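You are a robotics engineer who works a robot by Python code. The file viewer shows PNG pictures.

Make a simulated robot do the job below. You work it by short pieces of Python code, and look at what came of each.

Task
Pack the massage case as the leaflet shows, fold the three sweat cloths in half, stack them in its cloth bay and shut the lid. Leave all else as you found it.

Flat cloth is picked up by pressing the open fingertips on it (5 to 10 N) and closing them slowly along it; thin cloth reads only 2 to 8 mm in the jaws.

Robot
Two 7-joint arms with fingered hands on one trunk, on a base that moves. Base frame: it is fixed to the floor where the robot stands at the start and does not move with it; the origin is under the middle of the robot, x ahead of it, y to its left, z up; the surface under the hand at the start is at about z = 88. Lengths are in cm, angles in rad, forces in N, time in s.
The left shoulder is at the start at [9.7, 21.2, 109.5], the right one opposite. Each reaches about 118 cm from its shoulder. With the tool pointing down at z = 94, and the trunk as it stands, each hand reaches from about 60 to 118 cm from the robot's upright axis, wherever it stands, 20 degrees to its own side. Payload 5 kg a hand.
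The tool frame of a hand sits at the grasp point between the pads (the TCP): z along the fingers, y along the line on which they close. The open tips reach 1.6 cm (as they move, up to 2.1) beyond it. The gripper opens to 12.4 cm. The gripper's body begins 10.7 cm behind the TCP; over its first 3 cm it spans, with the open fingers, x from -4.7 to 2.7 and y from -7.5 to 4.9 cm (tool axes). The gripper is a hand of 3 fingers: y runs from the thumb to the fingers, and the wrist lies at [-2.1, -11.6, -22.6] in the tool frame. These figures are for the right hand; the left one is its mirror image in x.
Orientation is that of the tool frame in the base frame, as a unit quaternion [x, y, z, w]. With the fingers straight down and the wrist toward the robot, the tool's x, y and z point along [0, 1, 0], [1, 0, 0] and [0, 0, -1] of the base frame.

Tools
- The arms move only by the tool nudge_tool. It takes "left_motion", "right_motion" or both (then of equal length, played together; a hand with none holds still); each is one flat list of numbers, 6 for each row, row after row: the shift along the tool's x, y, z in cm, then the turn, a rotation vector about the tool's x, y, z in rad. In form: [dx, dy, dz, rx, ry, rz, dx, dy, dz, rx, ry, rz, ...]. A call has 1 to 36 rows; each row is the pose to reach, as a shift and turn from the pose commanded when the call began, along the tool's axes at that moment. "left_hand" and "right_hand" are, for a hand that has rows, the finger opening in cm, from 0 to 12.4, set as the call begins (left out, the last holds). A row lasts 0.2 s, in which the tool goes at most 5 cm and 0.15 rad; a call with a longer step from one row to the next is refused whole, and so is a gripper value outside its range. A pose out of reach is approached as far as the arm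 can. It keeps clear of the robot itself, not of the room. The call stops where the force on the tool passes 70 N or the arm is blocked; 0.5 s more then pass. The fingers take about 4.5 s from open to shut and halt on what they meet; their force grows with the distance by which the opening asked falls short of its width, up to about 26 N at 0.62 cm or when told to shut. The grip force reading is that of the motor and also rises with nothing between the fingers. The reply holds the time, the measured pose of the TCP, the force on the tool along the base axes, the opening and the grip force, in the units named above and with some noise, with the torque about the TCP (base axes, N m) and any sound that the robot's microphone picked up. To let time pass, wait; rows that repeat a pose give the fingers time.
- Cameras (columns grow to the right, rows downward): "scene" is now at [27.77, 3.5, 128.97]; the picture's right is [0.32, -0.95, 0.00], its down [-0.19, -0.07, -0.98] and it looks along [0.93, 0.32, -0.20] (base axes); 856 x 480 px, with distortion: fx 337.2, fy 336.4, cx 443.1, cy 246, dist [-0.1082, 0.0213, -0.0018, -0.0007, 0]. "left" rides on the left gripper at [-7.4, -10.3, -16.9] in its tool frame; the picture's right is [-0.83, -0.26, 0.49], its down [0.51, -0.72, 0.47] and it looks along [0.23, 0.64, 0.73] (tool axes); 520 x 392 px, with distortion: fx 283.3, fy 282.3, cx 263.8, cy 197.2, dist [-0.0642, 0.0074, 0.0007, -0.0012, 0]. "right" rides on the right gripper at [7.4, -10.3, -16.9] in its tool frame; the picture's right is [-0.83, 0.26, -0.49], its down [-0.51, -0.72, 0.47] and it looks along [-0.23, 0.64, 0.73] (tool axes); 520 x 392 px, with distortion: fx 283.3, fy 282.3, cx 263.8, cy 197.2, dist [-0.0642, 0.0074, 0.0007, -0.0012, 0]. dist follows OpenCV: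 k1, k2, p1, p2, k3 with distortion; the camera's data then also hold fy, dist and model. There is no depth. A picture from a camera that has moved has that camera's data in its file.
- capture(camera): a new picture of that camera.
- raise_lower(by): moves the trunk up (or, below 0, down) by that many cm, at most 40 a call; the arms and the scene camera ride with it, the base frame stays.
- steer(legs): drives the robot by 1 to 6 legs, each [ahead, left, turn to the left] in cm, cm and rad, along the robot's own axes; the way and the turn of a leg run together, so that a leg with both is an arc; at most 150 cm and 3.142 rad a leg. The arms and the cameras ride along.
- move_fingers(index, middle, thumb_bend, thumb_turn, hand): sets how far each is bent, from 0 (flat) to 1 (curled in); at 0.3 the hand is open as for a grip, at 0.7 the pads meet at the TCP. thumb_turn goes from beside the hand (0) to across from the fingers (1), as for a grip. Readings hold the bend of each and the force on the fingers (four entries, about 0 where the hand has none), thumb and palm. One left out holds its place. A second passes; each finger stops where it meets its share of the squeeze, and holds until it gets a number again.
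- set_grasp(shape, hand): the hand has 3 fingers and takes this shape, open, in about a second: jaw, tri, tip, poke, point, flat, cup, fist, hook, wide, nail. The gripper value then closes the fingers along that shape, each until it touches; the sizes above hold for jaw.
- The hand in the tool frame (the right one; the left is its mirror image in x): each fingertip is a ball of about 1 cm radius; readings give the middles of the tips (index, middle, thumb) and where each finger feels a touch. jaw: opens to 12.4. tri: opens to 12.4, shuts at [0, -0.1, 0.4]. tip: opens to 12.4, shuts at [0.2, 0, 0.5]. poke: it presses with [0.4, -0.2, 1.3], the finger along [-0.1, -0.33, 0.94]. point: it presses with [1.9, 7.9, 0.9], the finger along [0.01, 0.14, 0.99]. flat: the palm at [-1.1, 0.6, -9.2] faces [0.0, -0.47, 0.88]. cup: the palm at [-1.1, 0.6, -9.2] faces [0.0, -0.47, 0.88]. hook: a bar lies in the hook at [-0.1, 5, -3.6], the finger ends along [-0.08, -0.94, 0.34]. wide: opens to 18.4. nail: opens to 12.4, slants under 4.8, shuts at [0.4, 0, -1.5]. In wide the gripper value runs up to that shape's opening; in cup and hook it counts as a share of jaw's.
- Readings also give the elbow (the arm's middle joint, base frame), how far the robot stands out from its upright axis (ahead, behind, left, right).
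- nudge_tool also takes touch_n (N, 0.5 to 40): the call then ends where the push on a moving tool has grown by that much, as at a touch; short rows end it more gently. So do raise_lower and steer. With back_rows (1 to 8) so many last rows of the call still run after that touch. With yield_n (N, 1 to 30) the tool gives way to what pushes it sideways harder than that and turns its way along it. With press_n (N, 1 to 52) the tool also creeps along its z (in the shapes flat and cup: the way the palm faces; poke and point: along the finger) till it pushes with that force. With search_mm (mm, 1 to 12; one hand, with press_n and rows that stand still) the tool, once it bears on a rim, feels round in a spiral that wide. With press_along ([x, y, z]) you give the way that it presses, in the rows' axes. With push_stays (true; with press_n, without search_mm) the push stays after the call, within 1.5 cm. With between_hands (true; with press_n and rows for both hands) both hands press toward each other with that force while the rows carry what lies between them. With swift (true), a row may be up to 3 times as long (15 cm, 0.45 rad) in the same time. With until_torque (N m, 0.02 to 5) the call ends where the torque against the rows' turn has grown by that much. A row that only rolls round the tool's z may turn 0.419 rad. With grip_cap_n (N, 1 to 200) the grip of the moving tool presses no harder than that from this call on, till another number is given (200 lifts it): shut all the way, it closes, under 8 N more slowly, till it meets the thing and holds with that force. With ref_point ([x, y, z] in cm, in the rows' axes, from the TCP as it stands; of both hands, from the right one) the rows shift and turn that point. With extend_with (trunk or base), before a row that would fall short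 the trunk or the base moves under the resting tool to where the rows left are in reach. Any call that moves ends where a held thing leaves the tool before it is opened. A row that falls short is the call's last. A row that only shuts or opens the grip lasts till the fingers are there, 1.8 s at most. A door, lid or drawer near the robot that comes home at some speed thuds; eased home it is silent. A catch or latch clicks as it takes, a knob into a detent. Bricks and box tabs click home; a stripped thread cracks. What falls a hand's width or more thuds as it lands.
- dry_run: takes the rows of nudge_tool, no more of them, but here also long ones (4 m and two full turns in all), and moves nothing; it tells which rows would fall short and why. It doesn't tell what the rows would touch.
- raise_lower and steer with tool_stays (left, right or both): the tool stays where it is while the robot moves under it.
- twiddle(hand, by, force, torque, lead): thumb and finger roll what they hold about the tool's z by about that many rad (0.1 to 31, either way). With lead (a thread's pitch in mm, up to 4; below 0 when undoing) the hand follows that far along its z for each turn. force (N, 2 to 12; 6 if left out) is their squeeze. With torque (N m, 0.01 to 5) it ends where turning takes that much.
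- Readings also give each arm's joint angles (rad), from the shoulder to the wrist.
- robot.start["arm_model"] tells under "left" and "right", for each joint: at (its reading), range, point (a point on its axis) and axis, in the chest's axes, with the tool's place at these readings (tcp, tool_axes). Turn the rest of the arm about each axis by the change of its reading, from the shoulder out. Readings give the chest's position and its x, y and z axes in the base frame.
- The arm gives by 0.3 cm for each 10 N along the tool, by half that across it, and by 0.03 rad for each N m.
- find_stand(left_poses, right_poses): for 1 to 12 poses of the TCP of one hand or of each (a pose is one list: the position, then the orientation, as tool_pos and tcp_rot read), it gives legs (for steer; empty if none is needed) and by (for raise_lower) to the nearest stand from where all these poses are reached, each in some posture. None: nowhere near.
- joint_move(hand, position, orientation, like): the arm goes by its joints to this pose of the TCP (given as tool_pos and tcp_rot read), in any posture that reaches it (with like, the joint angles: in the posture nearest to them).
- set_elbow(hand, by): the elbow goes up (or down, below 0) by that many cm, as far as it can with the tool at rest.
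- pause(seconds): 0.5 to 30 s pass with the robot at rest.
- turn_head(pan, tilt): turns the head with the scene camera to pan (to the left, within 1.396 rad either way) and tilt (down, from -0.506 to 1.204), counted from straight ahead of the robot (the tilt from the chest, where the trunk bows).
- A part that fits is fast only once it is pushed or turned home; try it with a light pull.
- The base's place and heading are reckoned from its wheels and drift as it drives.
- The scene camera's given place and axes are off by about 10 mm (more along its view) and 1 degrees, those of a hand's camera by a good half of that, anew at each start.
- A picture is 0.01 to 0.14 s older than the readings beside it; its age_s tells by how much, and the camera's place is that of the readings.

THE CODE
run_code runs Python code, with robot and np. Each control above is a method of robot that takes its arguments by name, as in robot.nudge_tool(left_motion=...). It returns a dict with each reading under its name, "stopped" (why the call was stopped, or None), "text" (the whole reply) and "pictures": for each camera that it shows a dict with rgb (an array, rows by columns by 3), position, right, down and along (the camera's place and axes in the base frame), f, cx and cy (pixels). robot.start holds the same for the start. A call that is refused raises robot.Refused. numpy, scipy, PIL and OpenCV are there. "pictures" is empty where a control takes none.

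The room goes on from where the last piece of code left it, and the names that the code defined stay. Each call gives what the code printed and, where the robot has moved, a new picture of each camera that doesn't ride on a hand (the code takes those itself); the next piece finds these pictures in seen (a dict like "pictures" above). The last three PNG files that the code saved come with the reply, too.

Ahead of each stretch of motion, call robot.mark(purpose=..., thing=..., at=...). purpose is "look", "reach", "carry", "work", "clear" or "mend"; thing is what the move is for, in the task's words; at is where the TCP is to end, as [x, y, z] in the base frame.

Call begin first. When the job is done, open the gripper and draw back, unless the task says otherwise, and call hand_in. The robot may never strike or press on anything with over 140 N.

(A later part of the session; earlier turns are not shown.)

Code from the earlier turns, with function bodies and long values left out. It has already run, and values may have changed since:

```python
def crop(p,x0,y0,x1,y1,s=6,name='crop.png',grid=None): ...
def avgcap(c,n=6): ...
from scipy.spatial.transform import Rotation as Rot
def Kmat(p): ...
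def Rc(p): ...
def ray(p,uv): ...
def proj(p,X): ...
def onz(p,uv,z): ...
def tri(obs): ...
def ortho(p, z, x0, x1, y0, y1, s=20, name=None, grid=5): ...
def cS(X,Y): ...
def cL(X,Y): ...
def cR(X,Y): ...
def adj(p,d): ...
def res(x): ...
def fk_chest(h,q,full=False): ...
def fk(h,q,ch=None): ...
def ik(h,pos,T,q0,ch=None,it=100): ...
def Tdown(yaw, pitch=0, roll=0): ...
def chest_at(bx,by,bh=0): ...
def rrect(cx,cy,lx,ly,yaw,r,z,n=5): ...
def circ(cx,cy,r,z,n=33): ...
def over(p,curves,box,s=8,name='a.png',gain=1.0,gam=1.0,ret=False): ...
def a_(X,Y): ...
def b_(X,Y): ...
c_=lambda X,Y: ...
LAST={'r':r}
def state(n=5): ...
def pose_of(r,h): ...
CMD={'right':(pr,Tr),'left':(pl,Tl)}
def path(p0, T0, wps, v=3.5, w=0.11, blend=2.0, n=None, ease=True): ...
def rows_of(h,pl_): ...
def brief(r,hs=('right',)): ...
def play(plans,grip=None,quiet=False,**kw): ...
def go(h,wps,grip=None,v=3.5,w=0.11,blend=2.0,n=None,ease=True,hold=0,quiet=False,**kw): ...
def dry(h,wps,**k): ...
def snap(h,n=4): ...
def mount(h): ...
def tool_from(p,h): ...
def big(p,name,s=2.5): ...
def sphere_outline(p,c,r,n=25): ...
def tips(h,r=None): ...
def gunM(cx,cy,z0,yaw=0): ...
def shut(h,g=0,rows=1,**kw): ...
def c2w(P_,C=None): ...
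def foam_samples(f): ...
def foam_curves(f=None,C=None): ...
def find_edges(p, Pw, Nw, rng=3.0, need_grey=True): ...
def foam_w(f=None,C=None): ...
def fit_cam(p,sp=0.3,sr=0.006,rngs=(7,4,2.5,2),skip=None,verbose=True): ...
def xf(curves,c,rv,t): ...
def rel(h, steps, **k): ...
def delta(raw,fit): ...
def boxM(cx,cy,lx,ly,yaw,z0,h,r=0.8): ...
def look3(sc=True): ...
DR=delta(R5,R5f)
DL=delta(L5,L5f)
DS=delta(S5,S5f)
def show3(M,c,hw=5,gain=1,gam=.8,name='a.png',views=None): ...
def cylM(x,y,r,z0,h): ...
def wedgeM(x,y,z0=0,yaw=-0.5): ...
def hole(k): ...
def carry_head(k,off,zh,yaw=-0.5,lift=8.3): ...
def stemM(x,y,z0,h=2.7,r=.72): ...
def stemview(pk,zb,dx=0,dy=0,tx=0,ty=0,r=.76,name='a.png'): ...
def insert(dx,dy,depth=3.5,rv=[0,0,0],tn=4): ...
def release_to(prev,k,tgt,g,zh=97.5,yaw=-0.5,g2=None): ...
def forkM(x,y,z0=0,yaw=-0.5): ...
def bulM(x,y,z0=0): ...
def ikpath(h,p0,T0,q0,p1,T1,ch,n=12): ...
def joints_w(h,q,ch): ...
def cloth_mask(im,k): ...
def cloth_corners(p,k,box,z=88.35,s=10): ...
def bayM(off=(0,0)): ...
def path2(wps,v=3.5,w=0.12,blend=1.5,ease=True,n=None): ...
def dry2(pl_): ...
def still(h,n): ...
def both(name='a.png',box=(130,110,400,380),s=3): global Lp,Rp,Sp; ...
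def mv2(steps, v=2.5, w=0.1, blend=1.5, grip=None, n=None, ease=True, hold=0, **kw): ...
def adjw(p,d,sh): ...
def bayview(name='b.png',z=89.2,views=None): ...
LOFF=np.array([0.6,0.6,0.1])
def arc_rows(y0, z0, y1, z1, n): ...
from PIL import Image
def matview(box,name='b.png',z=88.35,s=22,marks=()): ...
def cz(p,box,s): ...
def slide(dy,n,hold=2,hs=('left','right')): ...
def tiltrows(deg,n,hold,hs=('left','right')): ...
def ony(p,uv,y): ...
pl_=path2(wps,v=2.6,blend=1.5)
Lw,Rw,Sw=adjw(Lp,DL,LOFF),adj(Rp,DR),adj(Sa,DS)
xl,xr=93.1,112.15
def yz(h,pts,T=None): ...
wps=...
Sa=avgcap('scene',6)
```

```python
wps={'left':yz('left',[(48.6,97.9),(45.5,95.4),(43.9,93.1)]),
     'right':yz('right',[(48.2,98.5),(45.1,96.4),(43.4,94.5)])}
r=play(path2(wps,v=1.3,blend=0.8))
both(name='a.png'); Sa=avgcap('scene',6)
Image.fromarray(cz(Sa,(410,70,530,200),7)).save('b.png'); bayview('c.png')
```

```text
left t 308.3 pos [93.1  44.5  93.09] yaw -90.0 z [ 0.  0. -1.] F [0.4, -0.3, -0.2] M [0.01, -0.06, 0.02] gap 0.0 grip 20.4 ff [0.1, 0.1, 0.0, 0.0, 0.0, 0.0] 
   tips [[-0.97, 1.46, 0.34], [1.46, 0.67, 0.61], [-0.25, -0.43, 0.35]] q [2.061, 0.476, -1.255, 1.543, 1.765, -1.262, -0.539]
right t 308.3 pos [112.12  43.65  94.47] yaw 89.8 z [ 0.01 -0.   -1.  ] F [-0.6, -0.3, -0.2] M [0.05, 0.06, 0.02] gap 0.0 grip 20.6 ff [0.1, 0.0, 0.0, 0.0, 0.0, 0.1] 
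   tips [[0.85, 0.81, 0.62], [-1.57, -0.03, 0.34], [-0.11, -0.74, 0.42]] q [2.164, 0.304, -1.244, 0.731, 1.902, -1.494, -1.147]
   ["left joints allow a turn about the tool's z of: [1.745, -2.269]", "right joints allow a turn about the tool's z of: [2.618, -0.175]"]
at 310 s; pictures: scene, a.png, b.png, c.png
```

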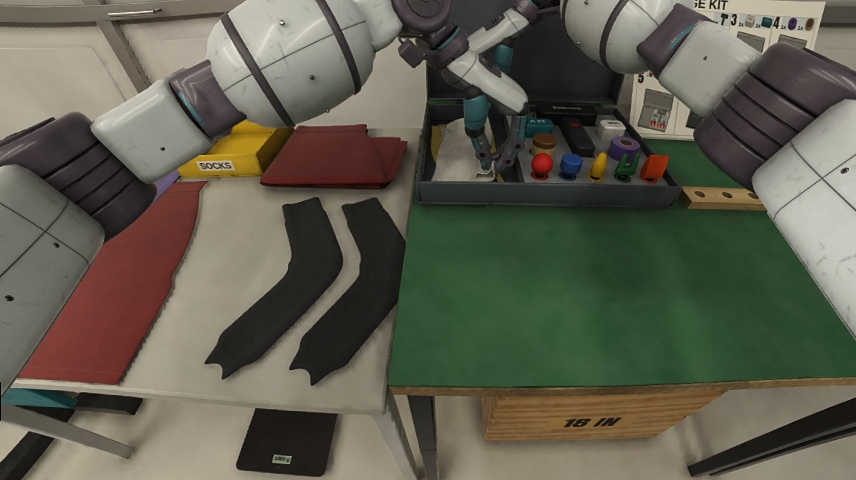

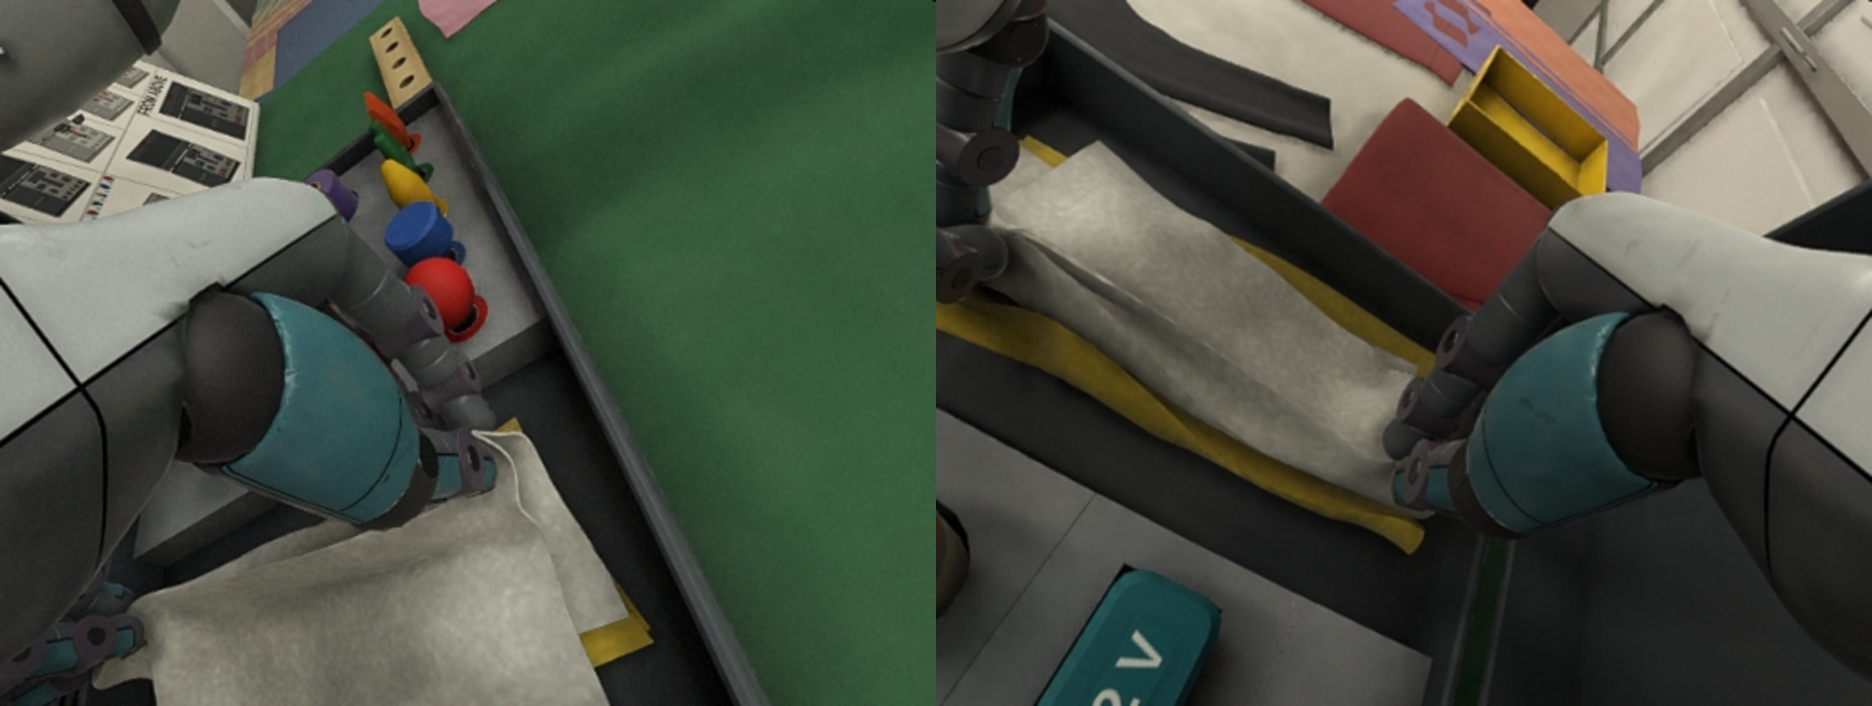

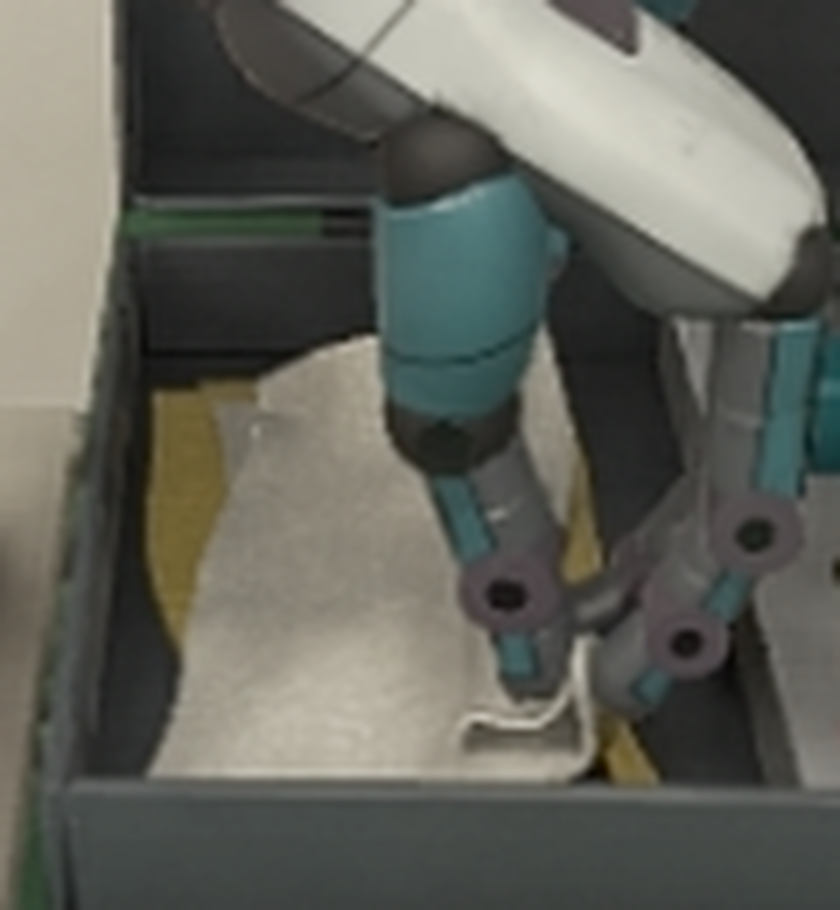

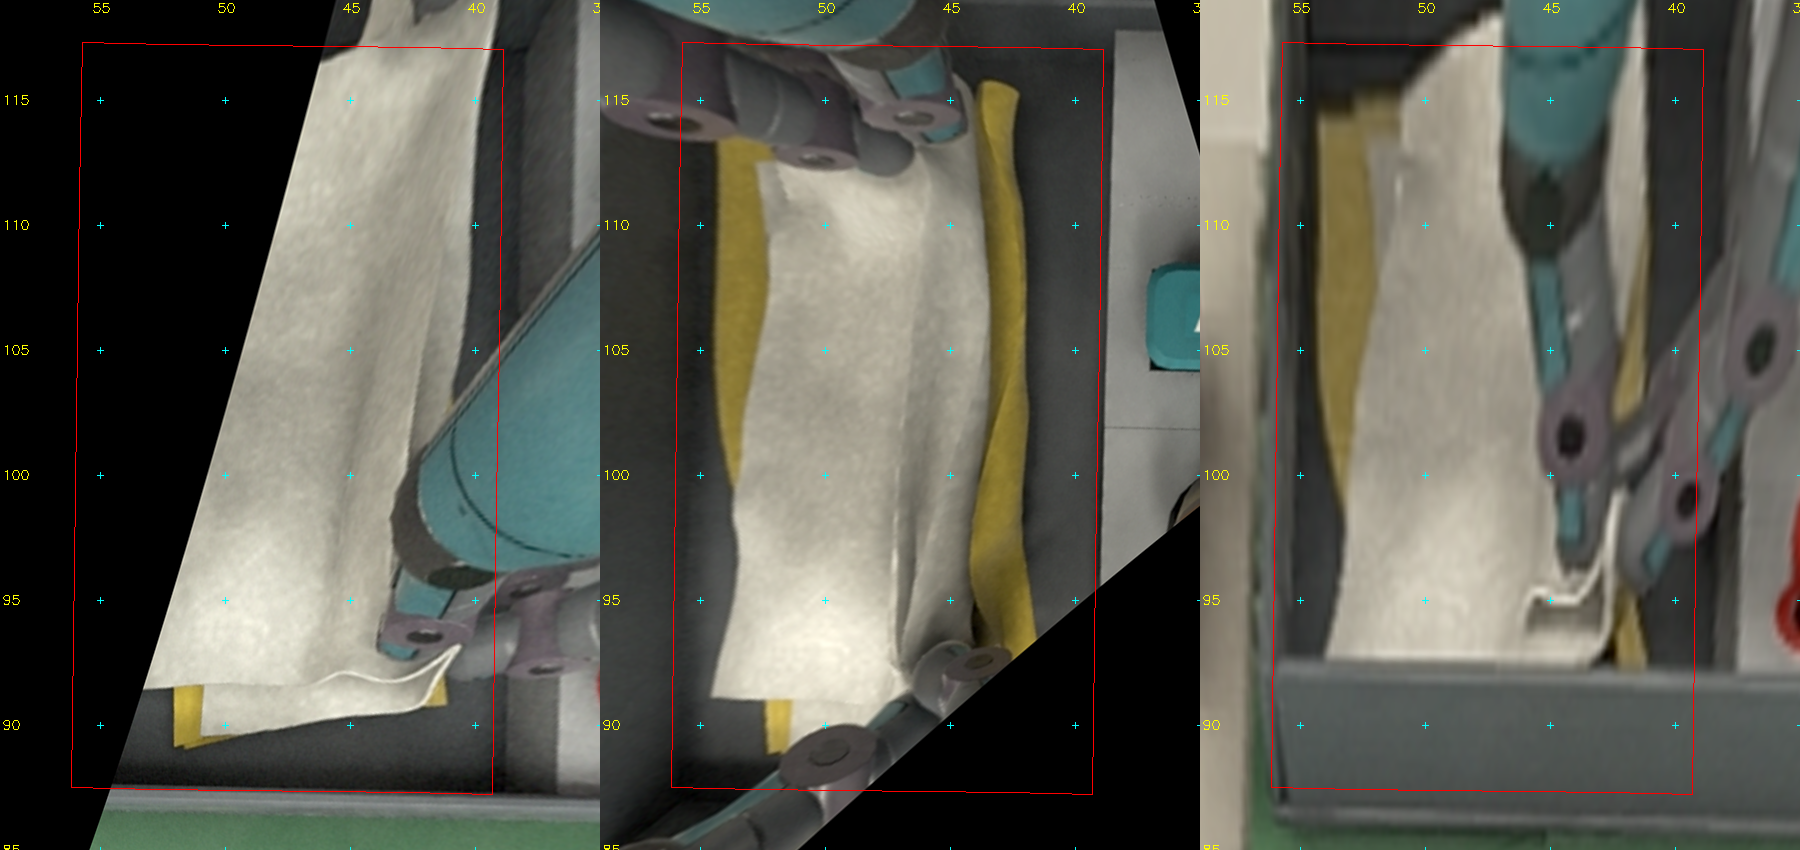

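```python
La=avgcap('left',8); Ra=avgcap('right',8)
Image.fromarray(cz(Ra,(0,50,320,330),4.5)).save('a.png')
Image.fromarray(cz(La,(30,200,390,392),4.5)).save('b.png')
```

```text
at 310 s; pictures: a.png, b.png
```

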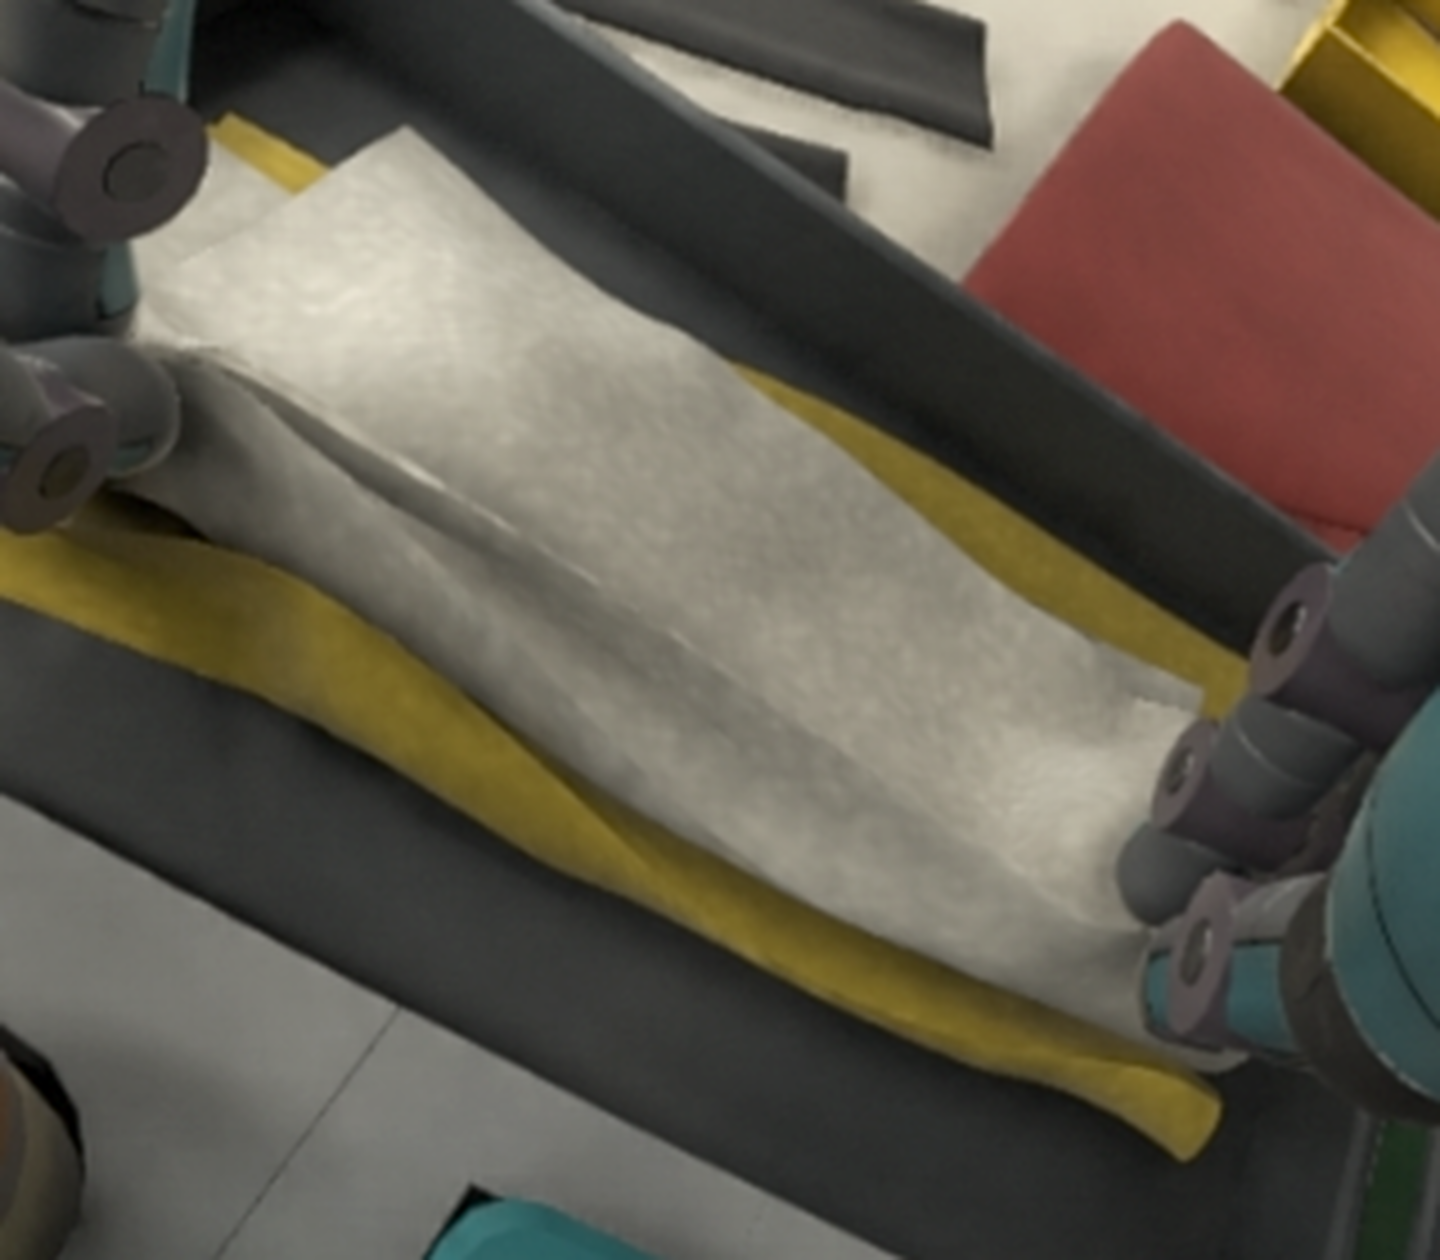

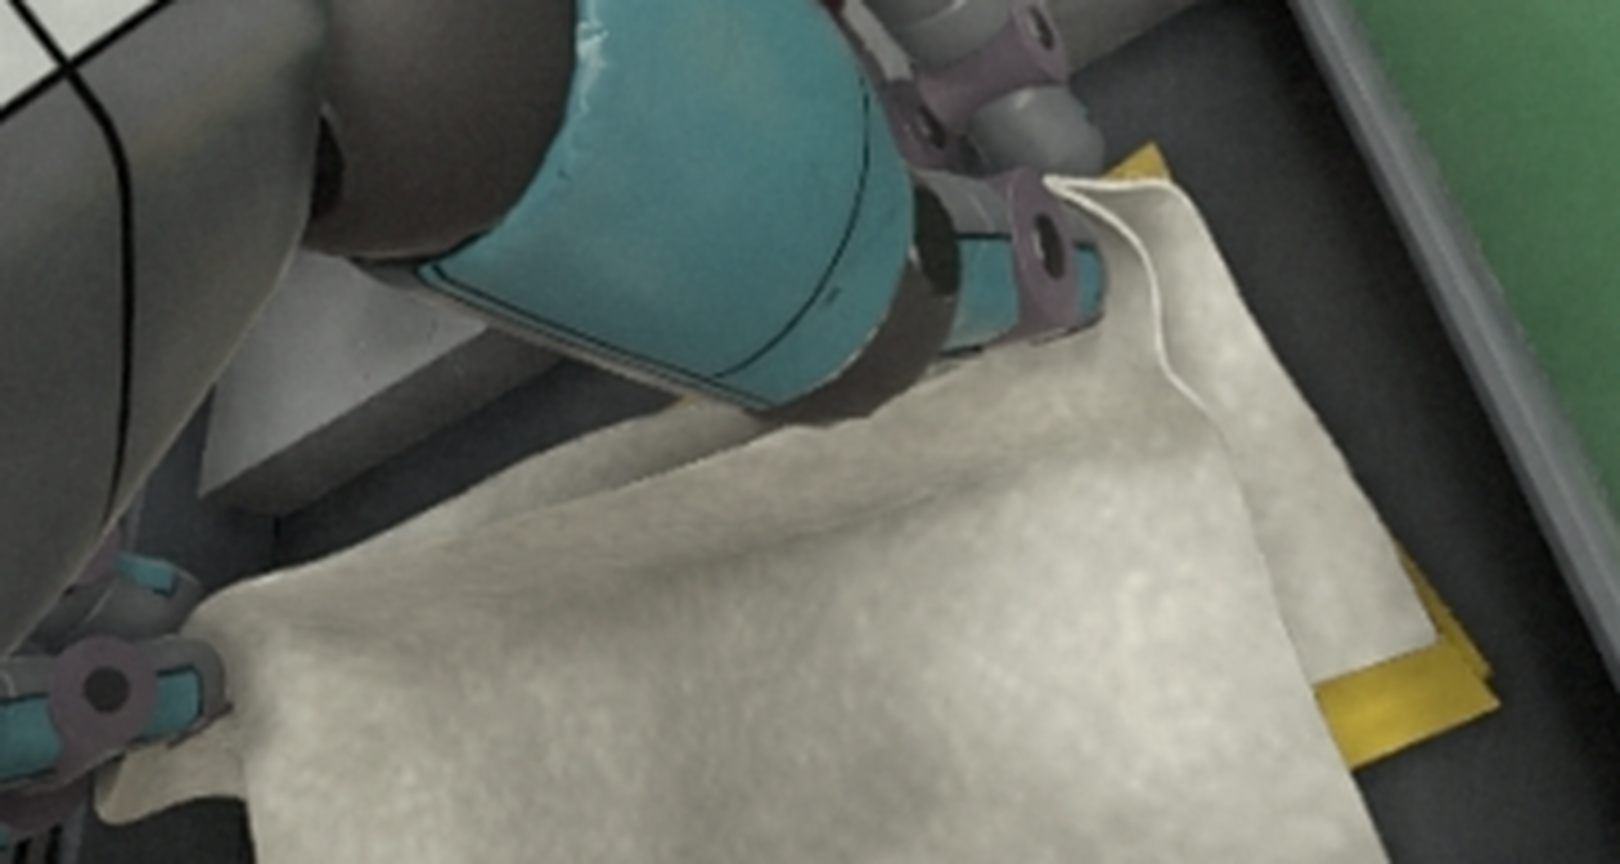

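```python
robot.mark(purpose='work',thing='grey sweat cloth (draw the overhanging top layer in)',at=[93.4,44.6,92.5])
p0,T0=CMD['left']
Tt=Rot.from_euler('x',-9,degrees=True).as_matrix()@Tdown(-90)
pl_=[(p0,T0)]*2+path(p0,T0,[(p0+np.array([0.1,0.5,0.9]),None),(np.array([93.5,46.3,94.2]),Tt)],v=1.0,blend=0.4,n=6)
r=play({'left':pl_},grip=3.6)
both(name='a.png'); Sa=avgcap('scene',6)
Image.fromarray(cz(Sa,(410,70,530,200),7)).save('b.png'); bayview('c.png')
```

```text
left t 312.9 pos [93.46 46.29 94.22] yaw -89.9 z [-0.   -0.16 -0.99] F [-0.3, -0.3, 0.1] M [0.05, -0.03, 0.03] gap 3.68 grip 0.1 ff [0.1, 0.1, 0.0, 0.0, 0.1, 0.0] 
   tips [[-0.78, 2.82, 0.51], [1.51, 2.75, 0.53], [-0.03, -2.93, 0.4]] q [1.998, 0.546, -1.18, 1.566, 1.852, -1.187, -0.623]
   ["left joints allow a turn about the tool's z of: [2.443, -3.491]"]
at 316 s; pictures: scene, a.png, b.png, c.png
```

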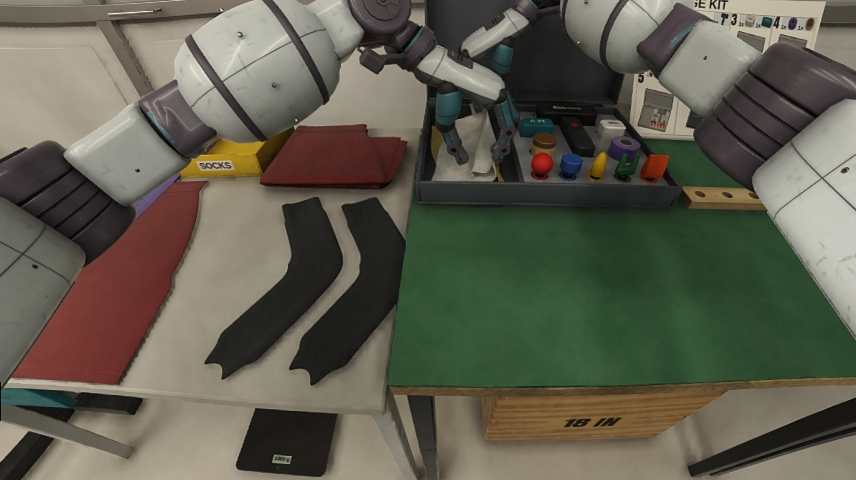

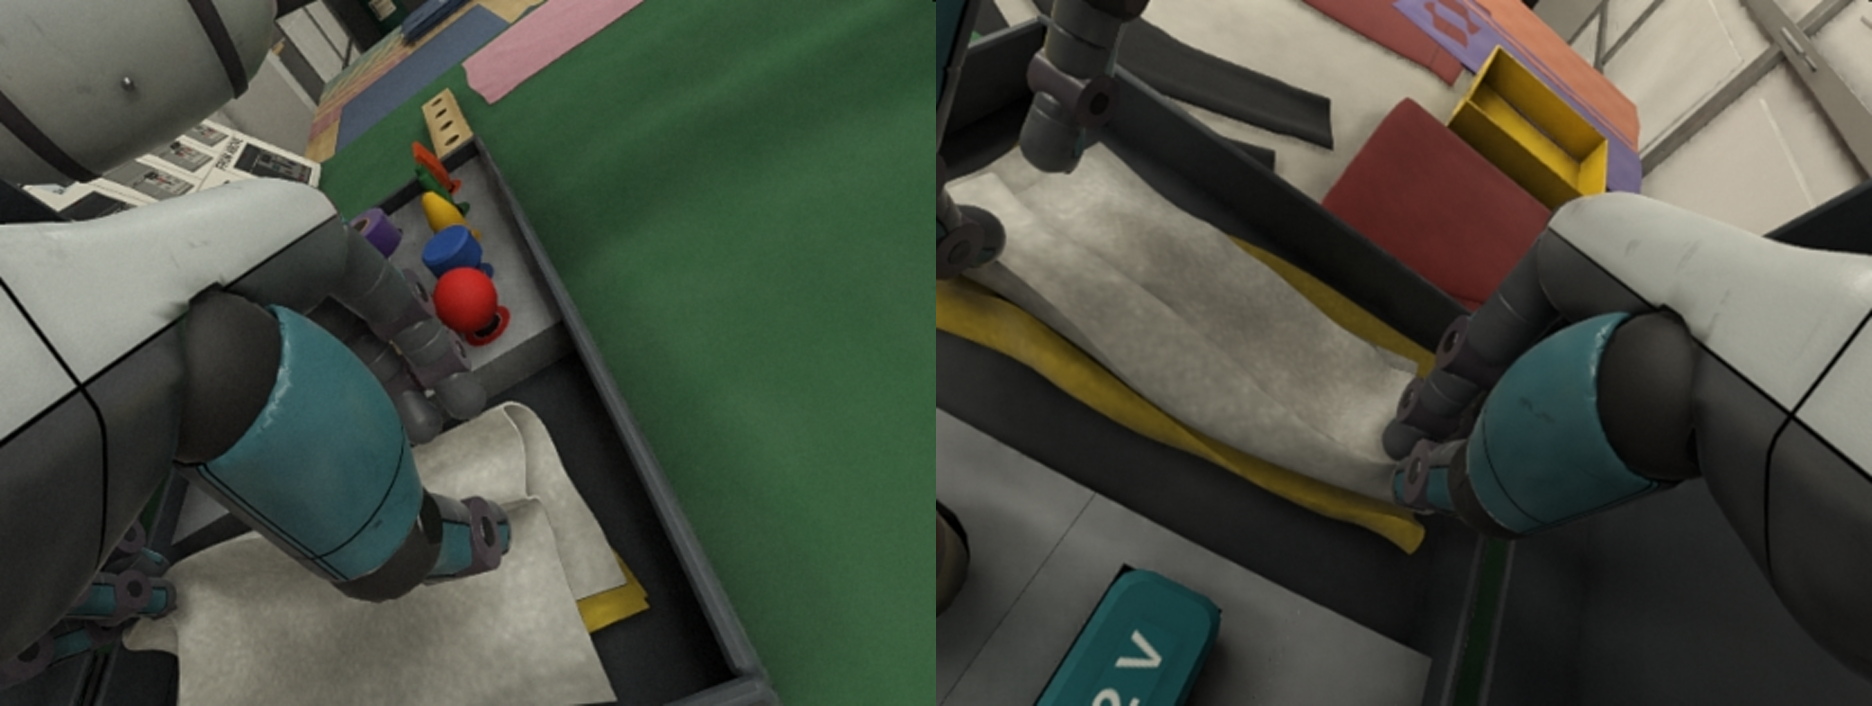

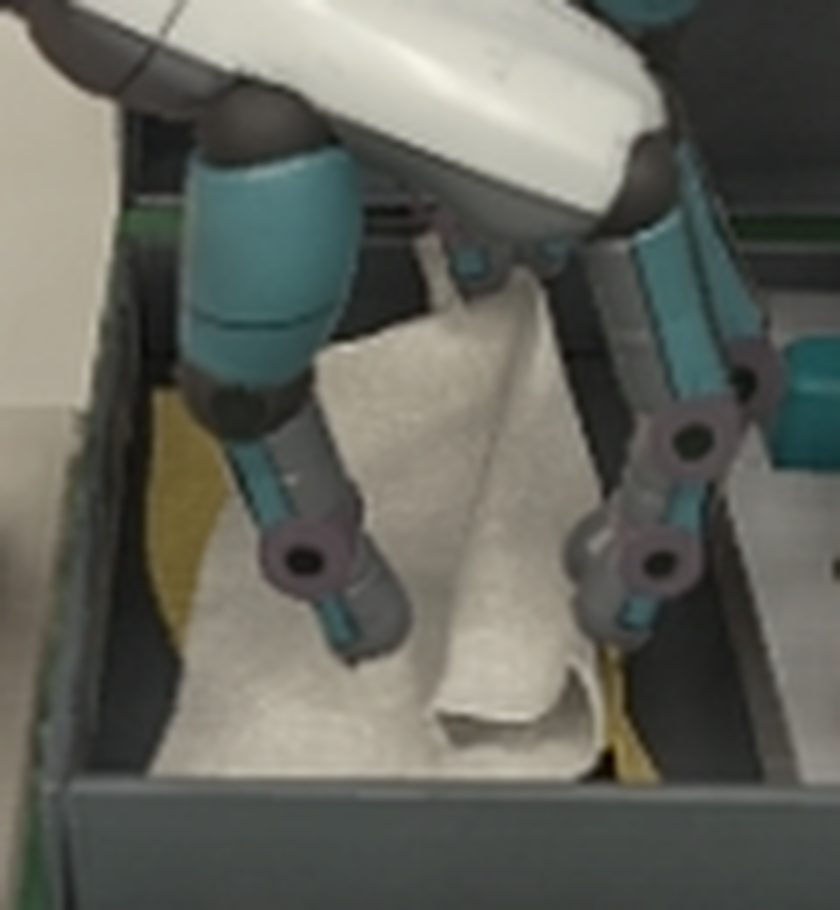

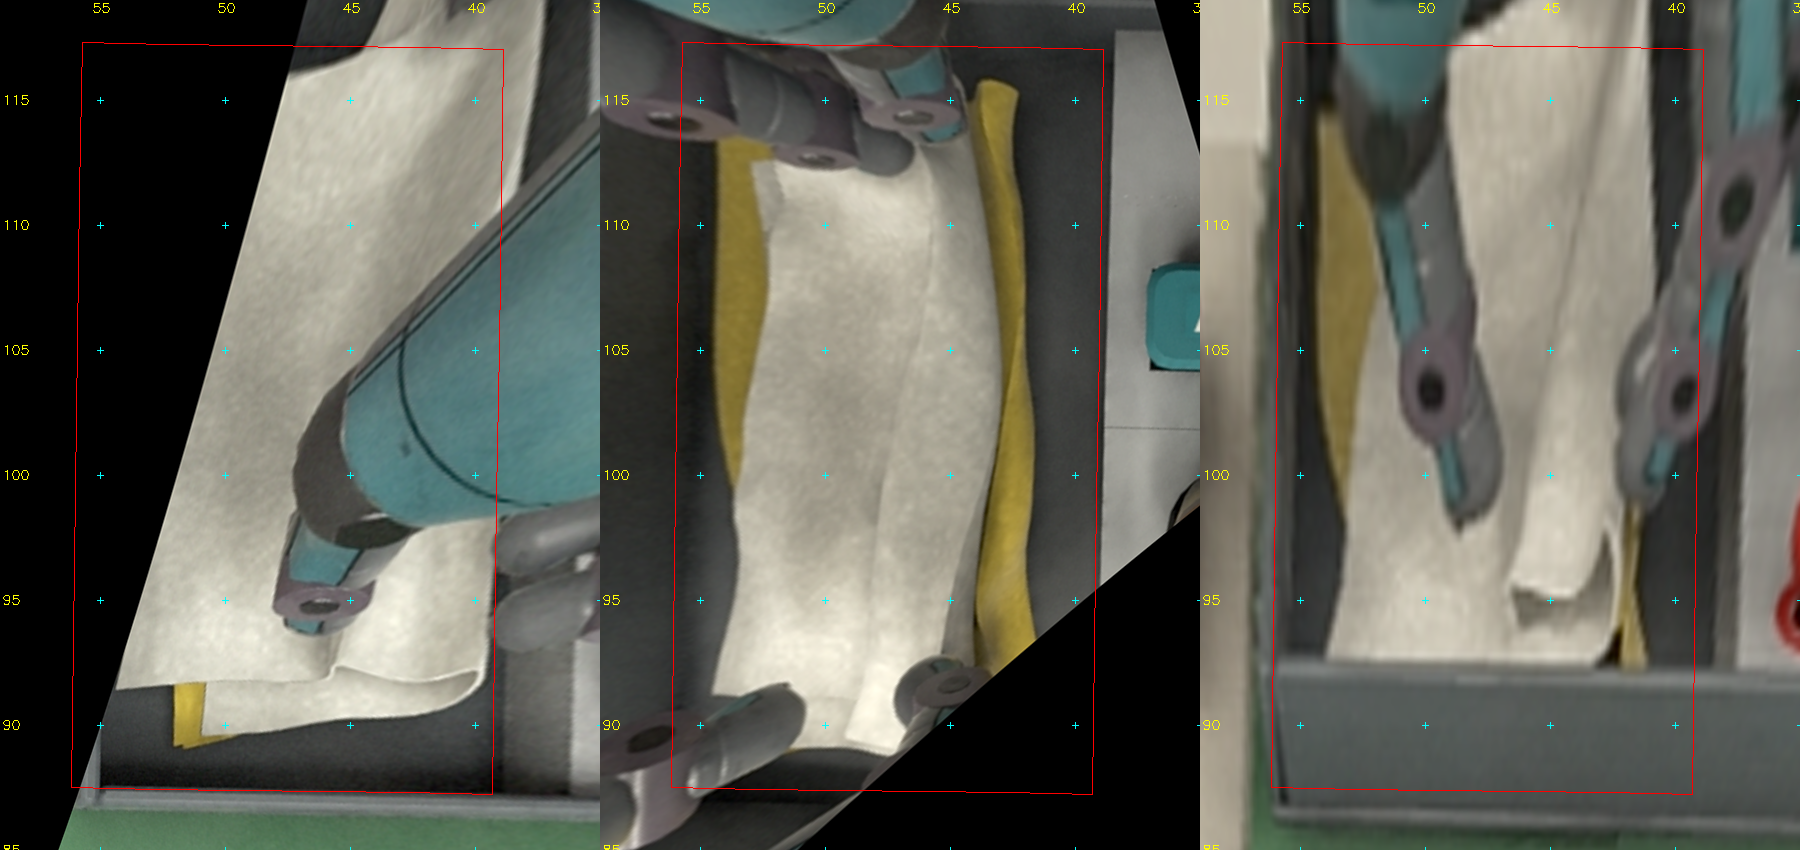

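```python
pl_=path(*CMD['left'],[(np.array([93.6,47.3,94.2]),None)],n=3)
pl_+= [pl_[-1]]*2
r=play({'left':pl_},grip=1.4,quiet=True)
r=go('left',[(np.array([93.6,47.35,91.8]),None)],v=1.0)
both(name='a.png'); Sa=avgcap('scene',6)
Image.fromarray(np.hstack([cz(Sa,(430,110,520,200),9),cz(Lp,(220,190,370,340),5.4)])).save('b.png')
```

```text
left t 319.6 pos [93.58 47.37 91.71] yaw -89.9 z [-0.   -0.16 -0.99] F [-0.2, -0.1, 0.1] M [0.03, -0.02, 0.03] gap 1.43 grip 0.1 ff [0.0, 0.0, 0.0, 0.0, 0.0, 0.1] 
   tips [[-0.85, 1.69, 0.55], [1.63, 1.74, 0.48], [-0.03, -1.78, 0.41]] q [1.958, 0.564, -1.175, 1.571, 1.838, -1.178, -0.651]
   ["left joints allow a turn about the tool's z of: [2.443, -3.491]"]
at 330 s; pictures: scene, a.png, b.png
```

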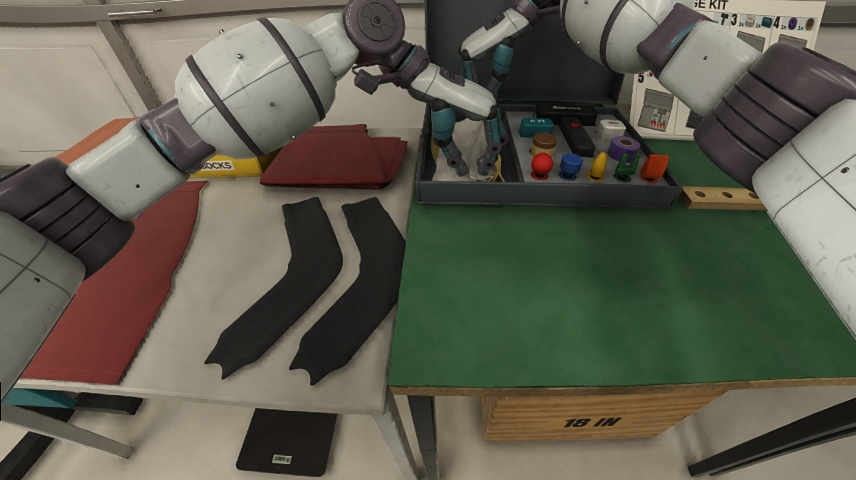

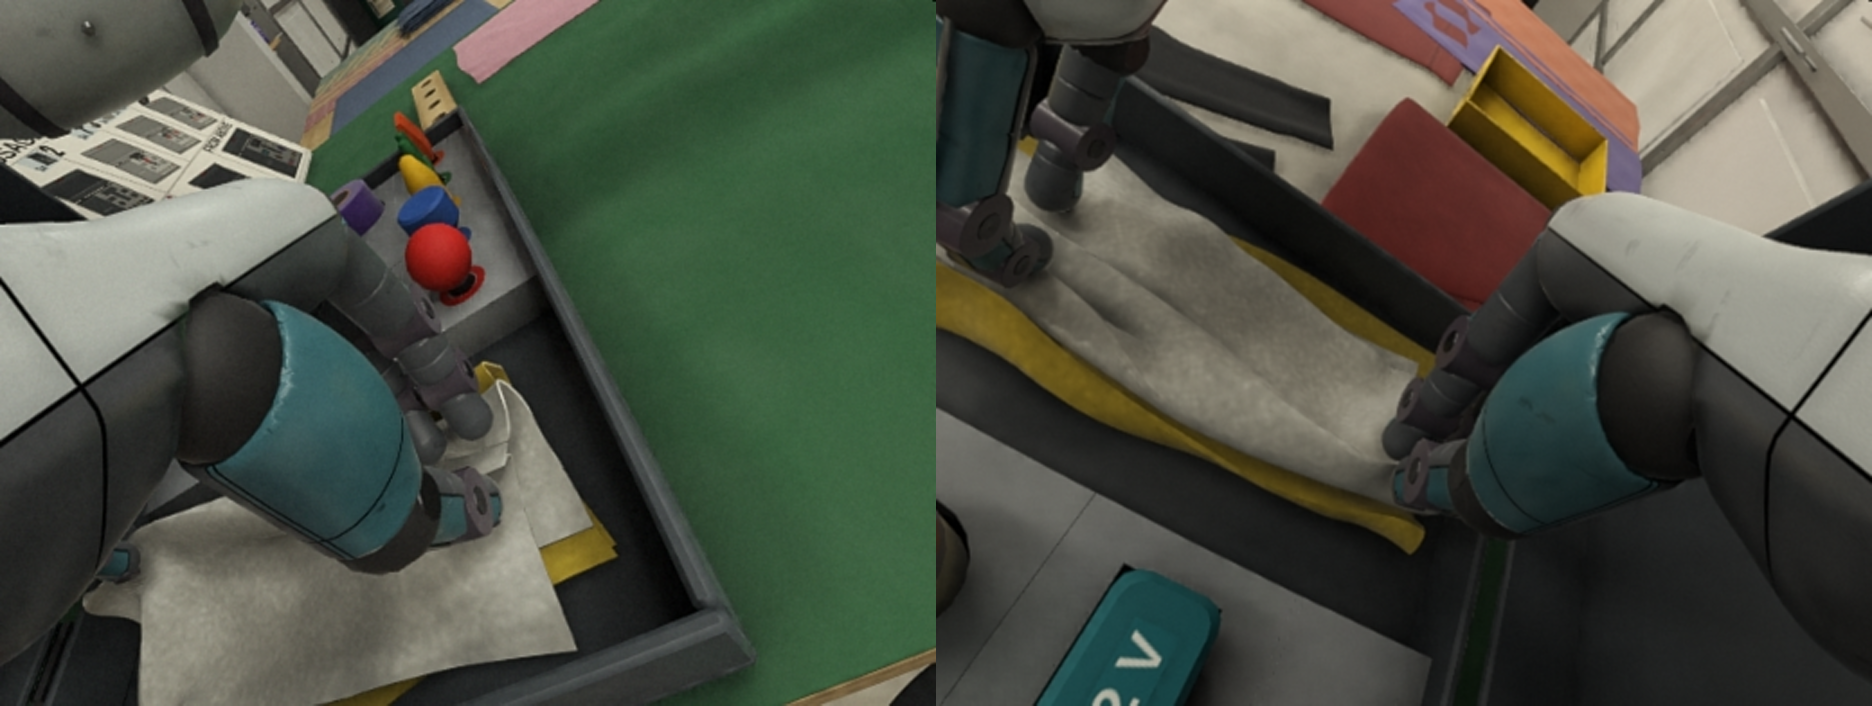

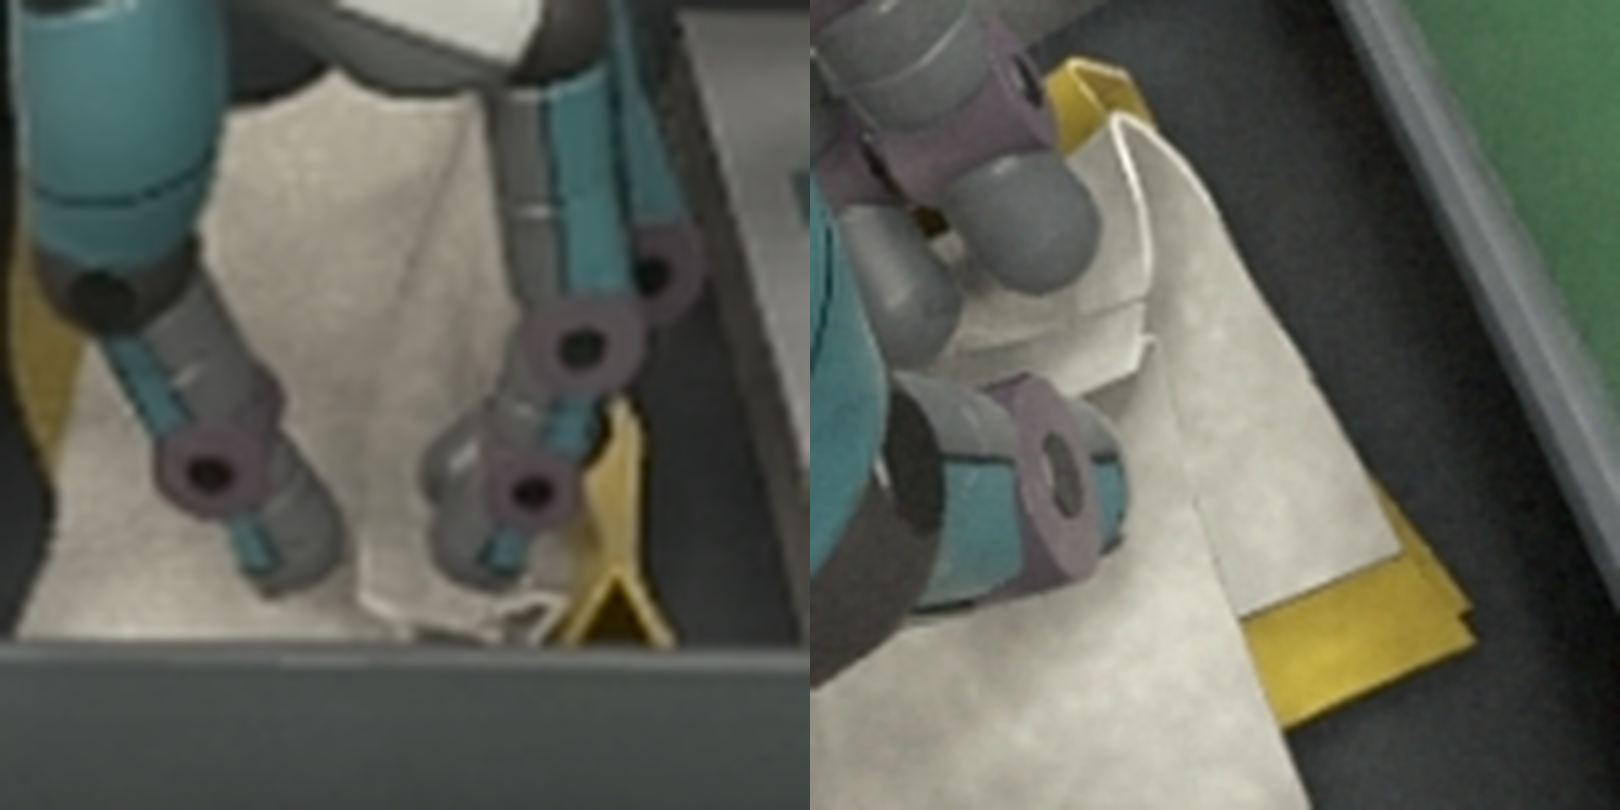

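```python
Lw,Rw,Sw=adjw(Lp,DL,LOFF),adj(Rp,DR),adj(Sa,DS)
print('flap tip',tri([(Lw,(281.1,257.6)),(Sw,(469.7,176.9))]))
print('fold apex',tri([(Lw,(277.4,211.3)),(Sw,(491.0,176.7))]))
print('yellow apex',tri([(Lw,(269.2,201.3)),(Sw,(498.5,174.0))]))
print('top corner',onz(Lw,(320.5,361.5),89.1),'bottom corner',onz(Lw,(329,292.4),89.5))
p,T=pose_of(LAST['r'],'left'); print([ (p+T@np.array(t)-LOFF).round(2) for t in LAST['r']['left_fingertips']])
Image.fromarray(cz(Ra:=avgcap('right',6),(0,60,160,220),7)).save('a.png')
```

```text
flap tip (array([91.64, 47.32, 90.51]), [array([-0.9, -0.8]), array([-0.3,  0.4])])
fold apex (array([90.55, 43.83, 91.29]), [array([-0.5, -0.4]), array([-0.2,  0.3])])
yellow apex (array([90.88, 42.58, 91.57]), [array([-0.9, -0.6]), array([-0.3,  0.4])])
top corner [91.54 54.29 89.1 ] bottom corner [89.49 50.88 89.5 ]
[array([92.13, 45.01, 91.33]), array([94.61, 44.98, 91.41]), array([92.95, 48.46, 90.92])]
at 336 s; pictures: a.png
```

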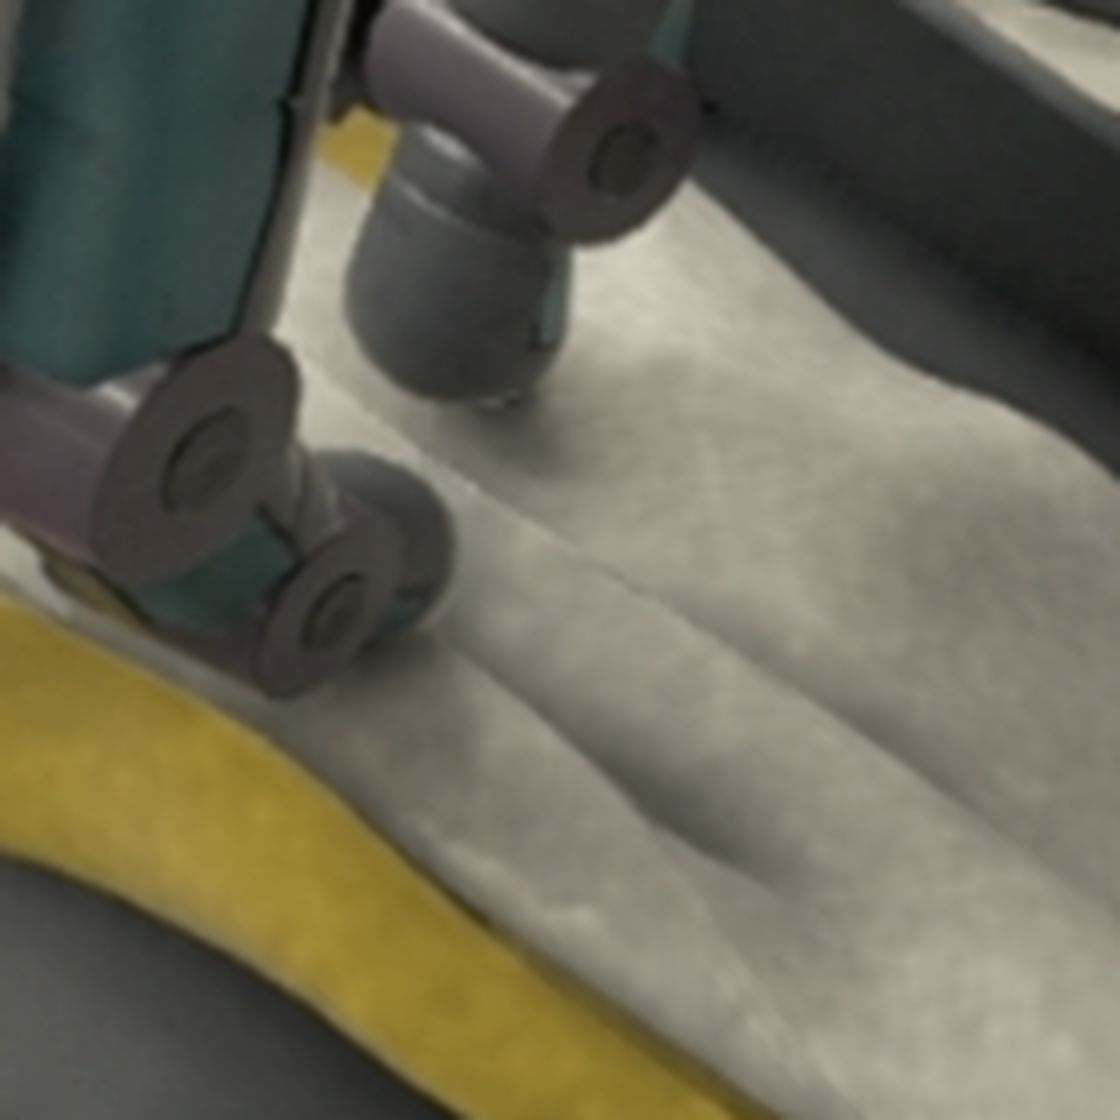

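```python
robot.mark(purpose='mend',thing='grey sweat cloth (take the near end on the same ridge as the far end)',at=[94.0,47.3,92.5])
wps={'left':[(np.array([93.6,47.35,95.3]),None),(np.array([93.8,47.4,96.0]),None)],
     'right':[(np.array([112.1,45.0,96.6]),None),(np.array([111.6,47.4,99.2]),None)]}
r=play(path2(wps,v=1.2,blend=0.6),grip={'left':2.6})
both(name='a.png'); Sa=avgcap('scene',6)
Image.fromarray(cz(Sa,(410,70,530,200),7)).save('b.png'); bayview('c.png')
```

```text
left t 338.6 pos [93.77 47.35 96.07] yaw -89.9 z [-0.   -0.16 -0.99] F [-0.1, -0.1, -0.1] M [0.01, -0.02, 0.01] gap 2.53 grip 0.0 ff [0.0, 0.0, 0.1, 0.1, 0.0, 0.1] 
   tips [[-0.75, 2.32, 0.47], [1.71, 2.33, 0.48], [-0.01, -2.43, 0.36]] q [2.012, 0.553, -1.161, 1.553, 1.868, -1.216, -0.627]
right t 338.6 pos [111.59  47.37  99.28] yaw 89.8 z [ 0.01 -0.   -1.  ] F [0.1, -0.7, -0.4] M [0.15, 0.04, 0.01] gap 0.0 grip 20.1 ff [0.0, 0.0, 0.0, 0.0, 0.0, 0.1] 
   tips [[0.85, 0.81, 0.62], [-1.53, 0.12, 0.31], [-0.15, -0.62, 0.45]] q [2.222, 0.258, -1.25, 0.721, 1.913, -1.51, -1.087]
   ["left joints allow a turn about the tool's z of: [2.094, -2.443]", "right joints allow a turn about the tool's z of: [3.316, -0.175]"]
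at 339 s; pictures: scene, a.png, b.png, c.png
```

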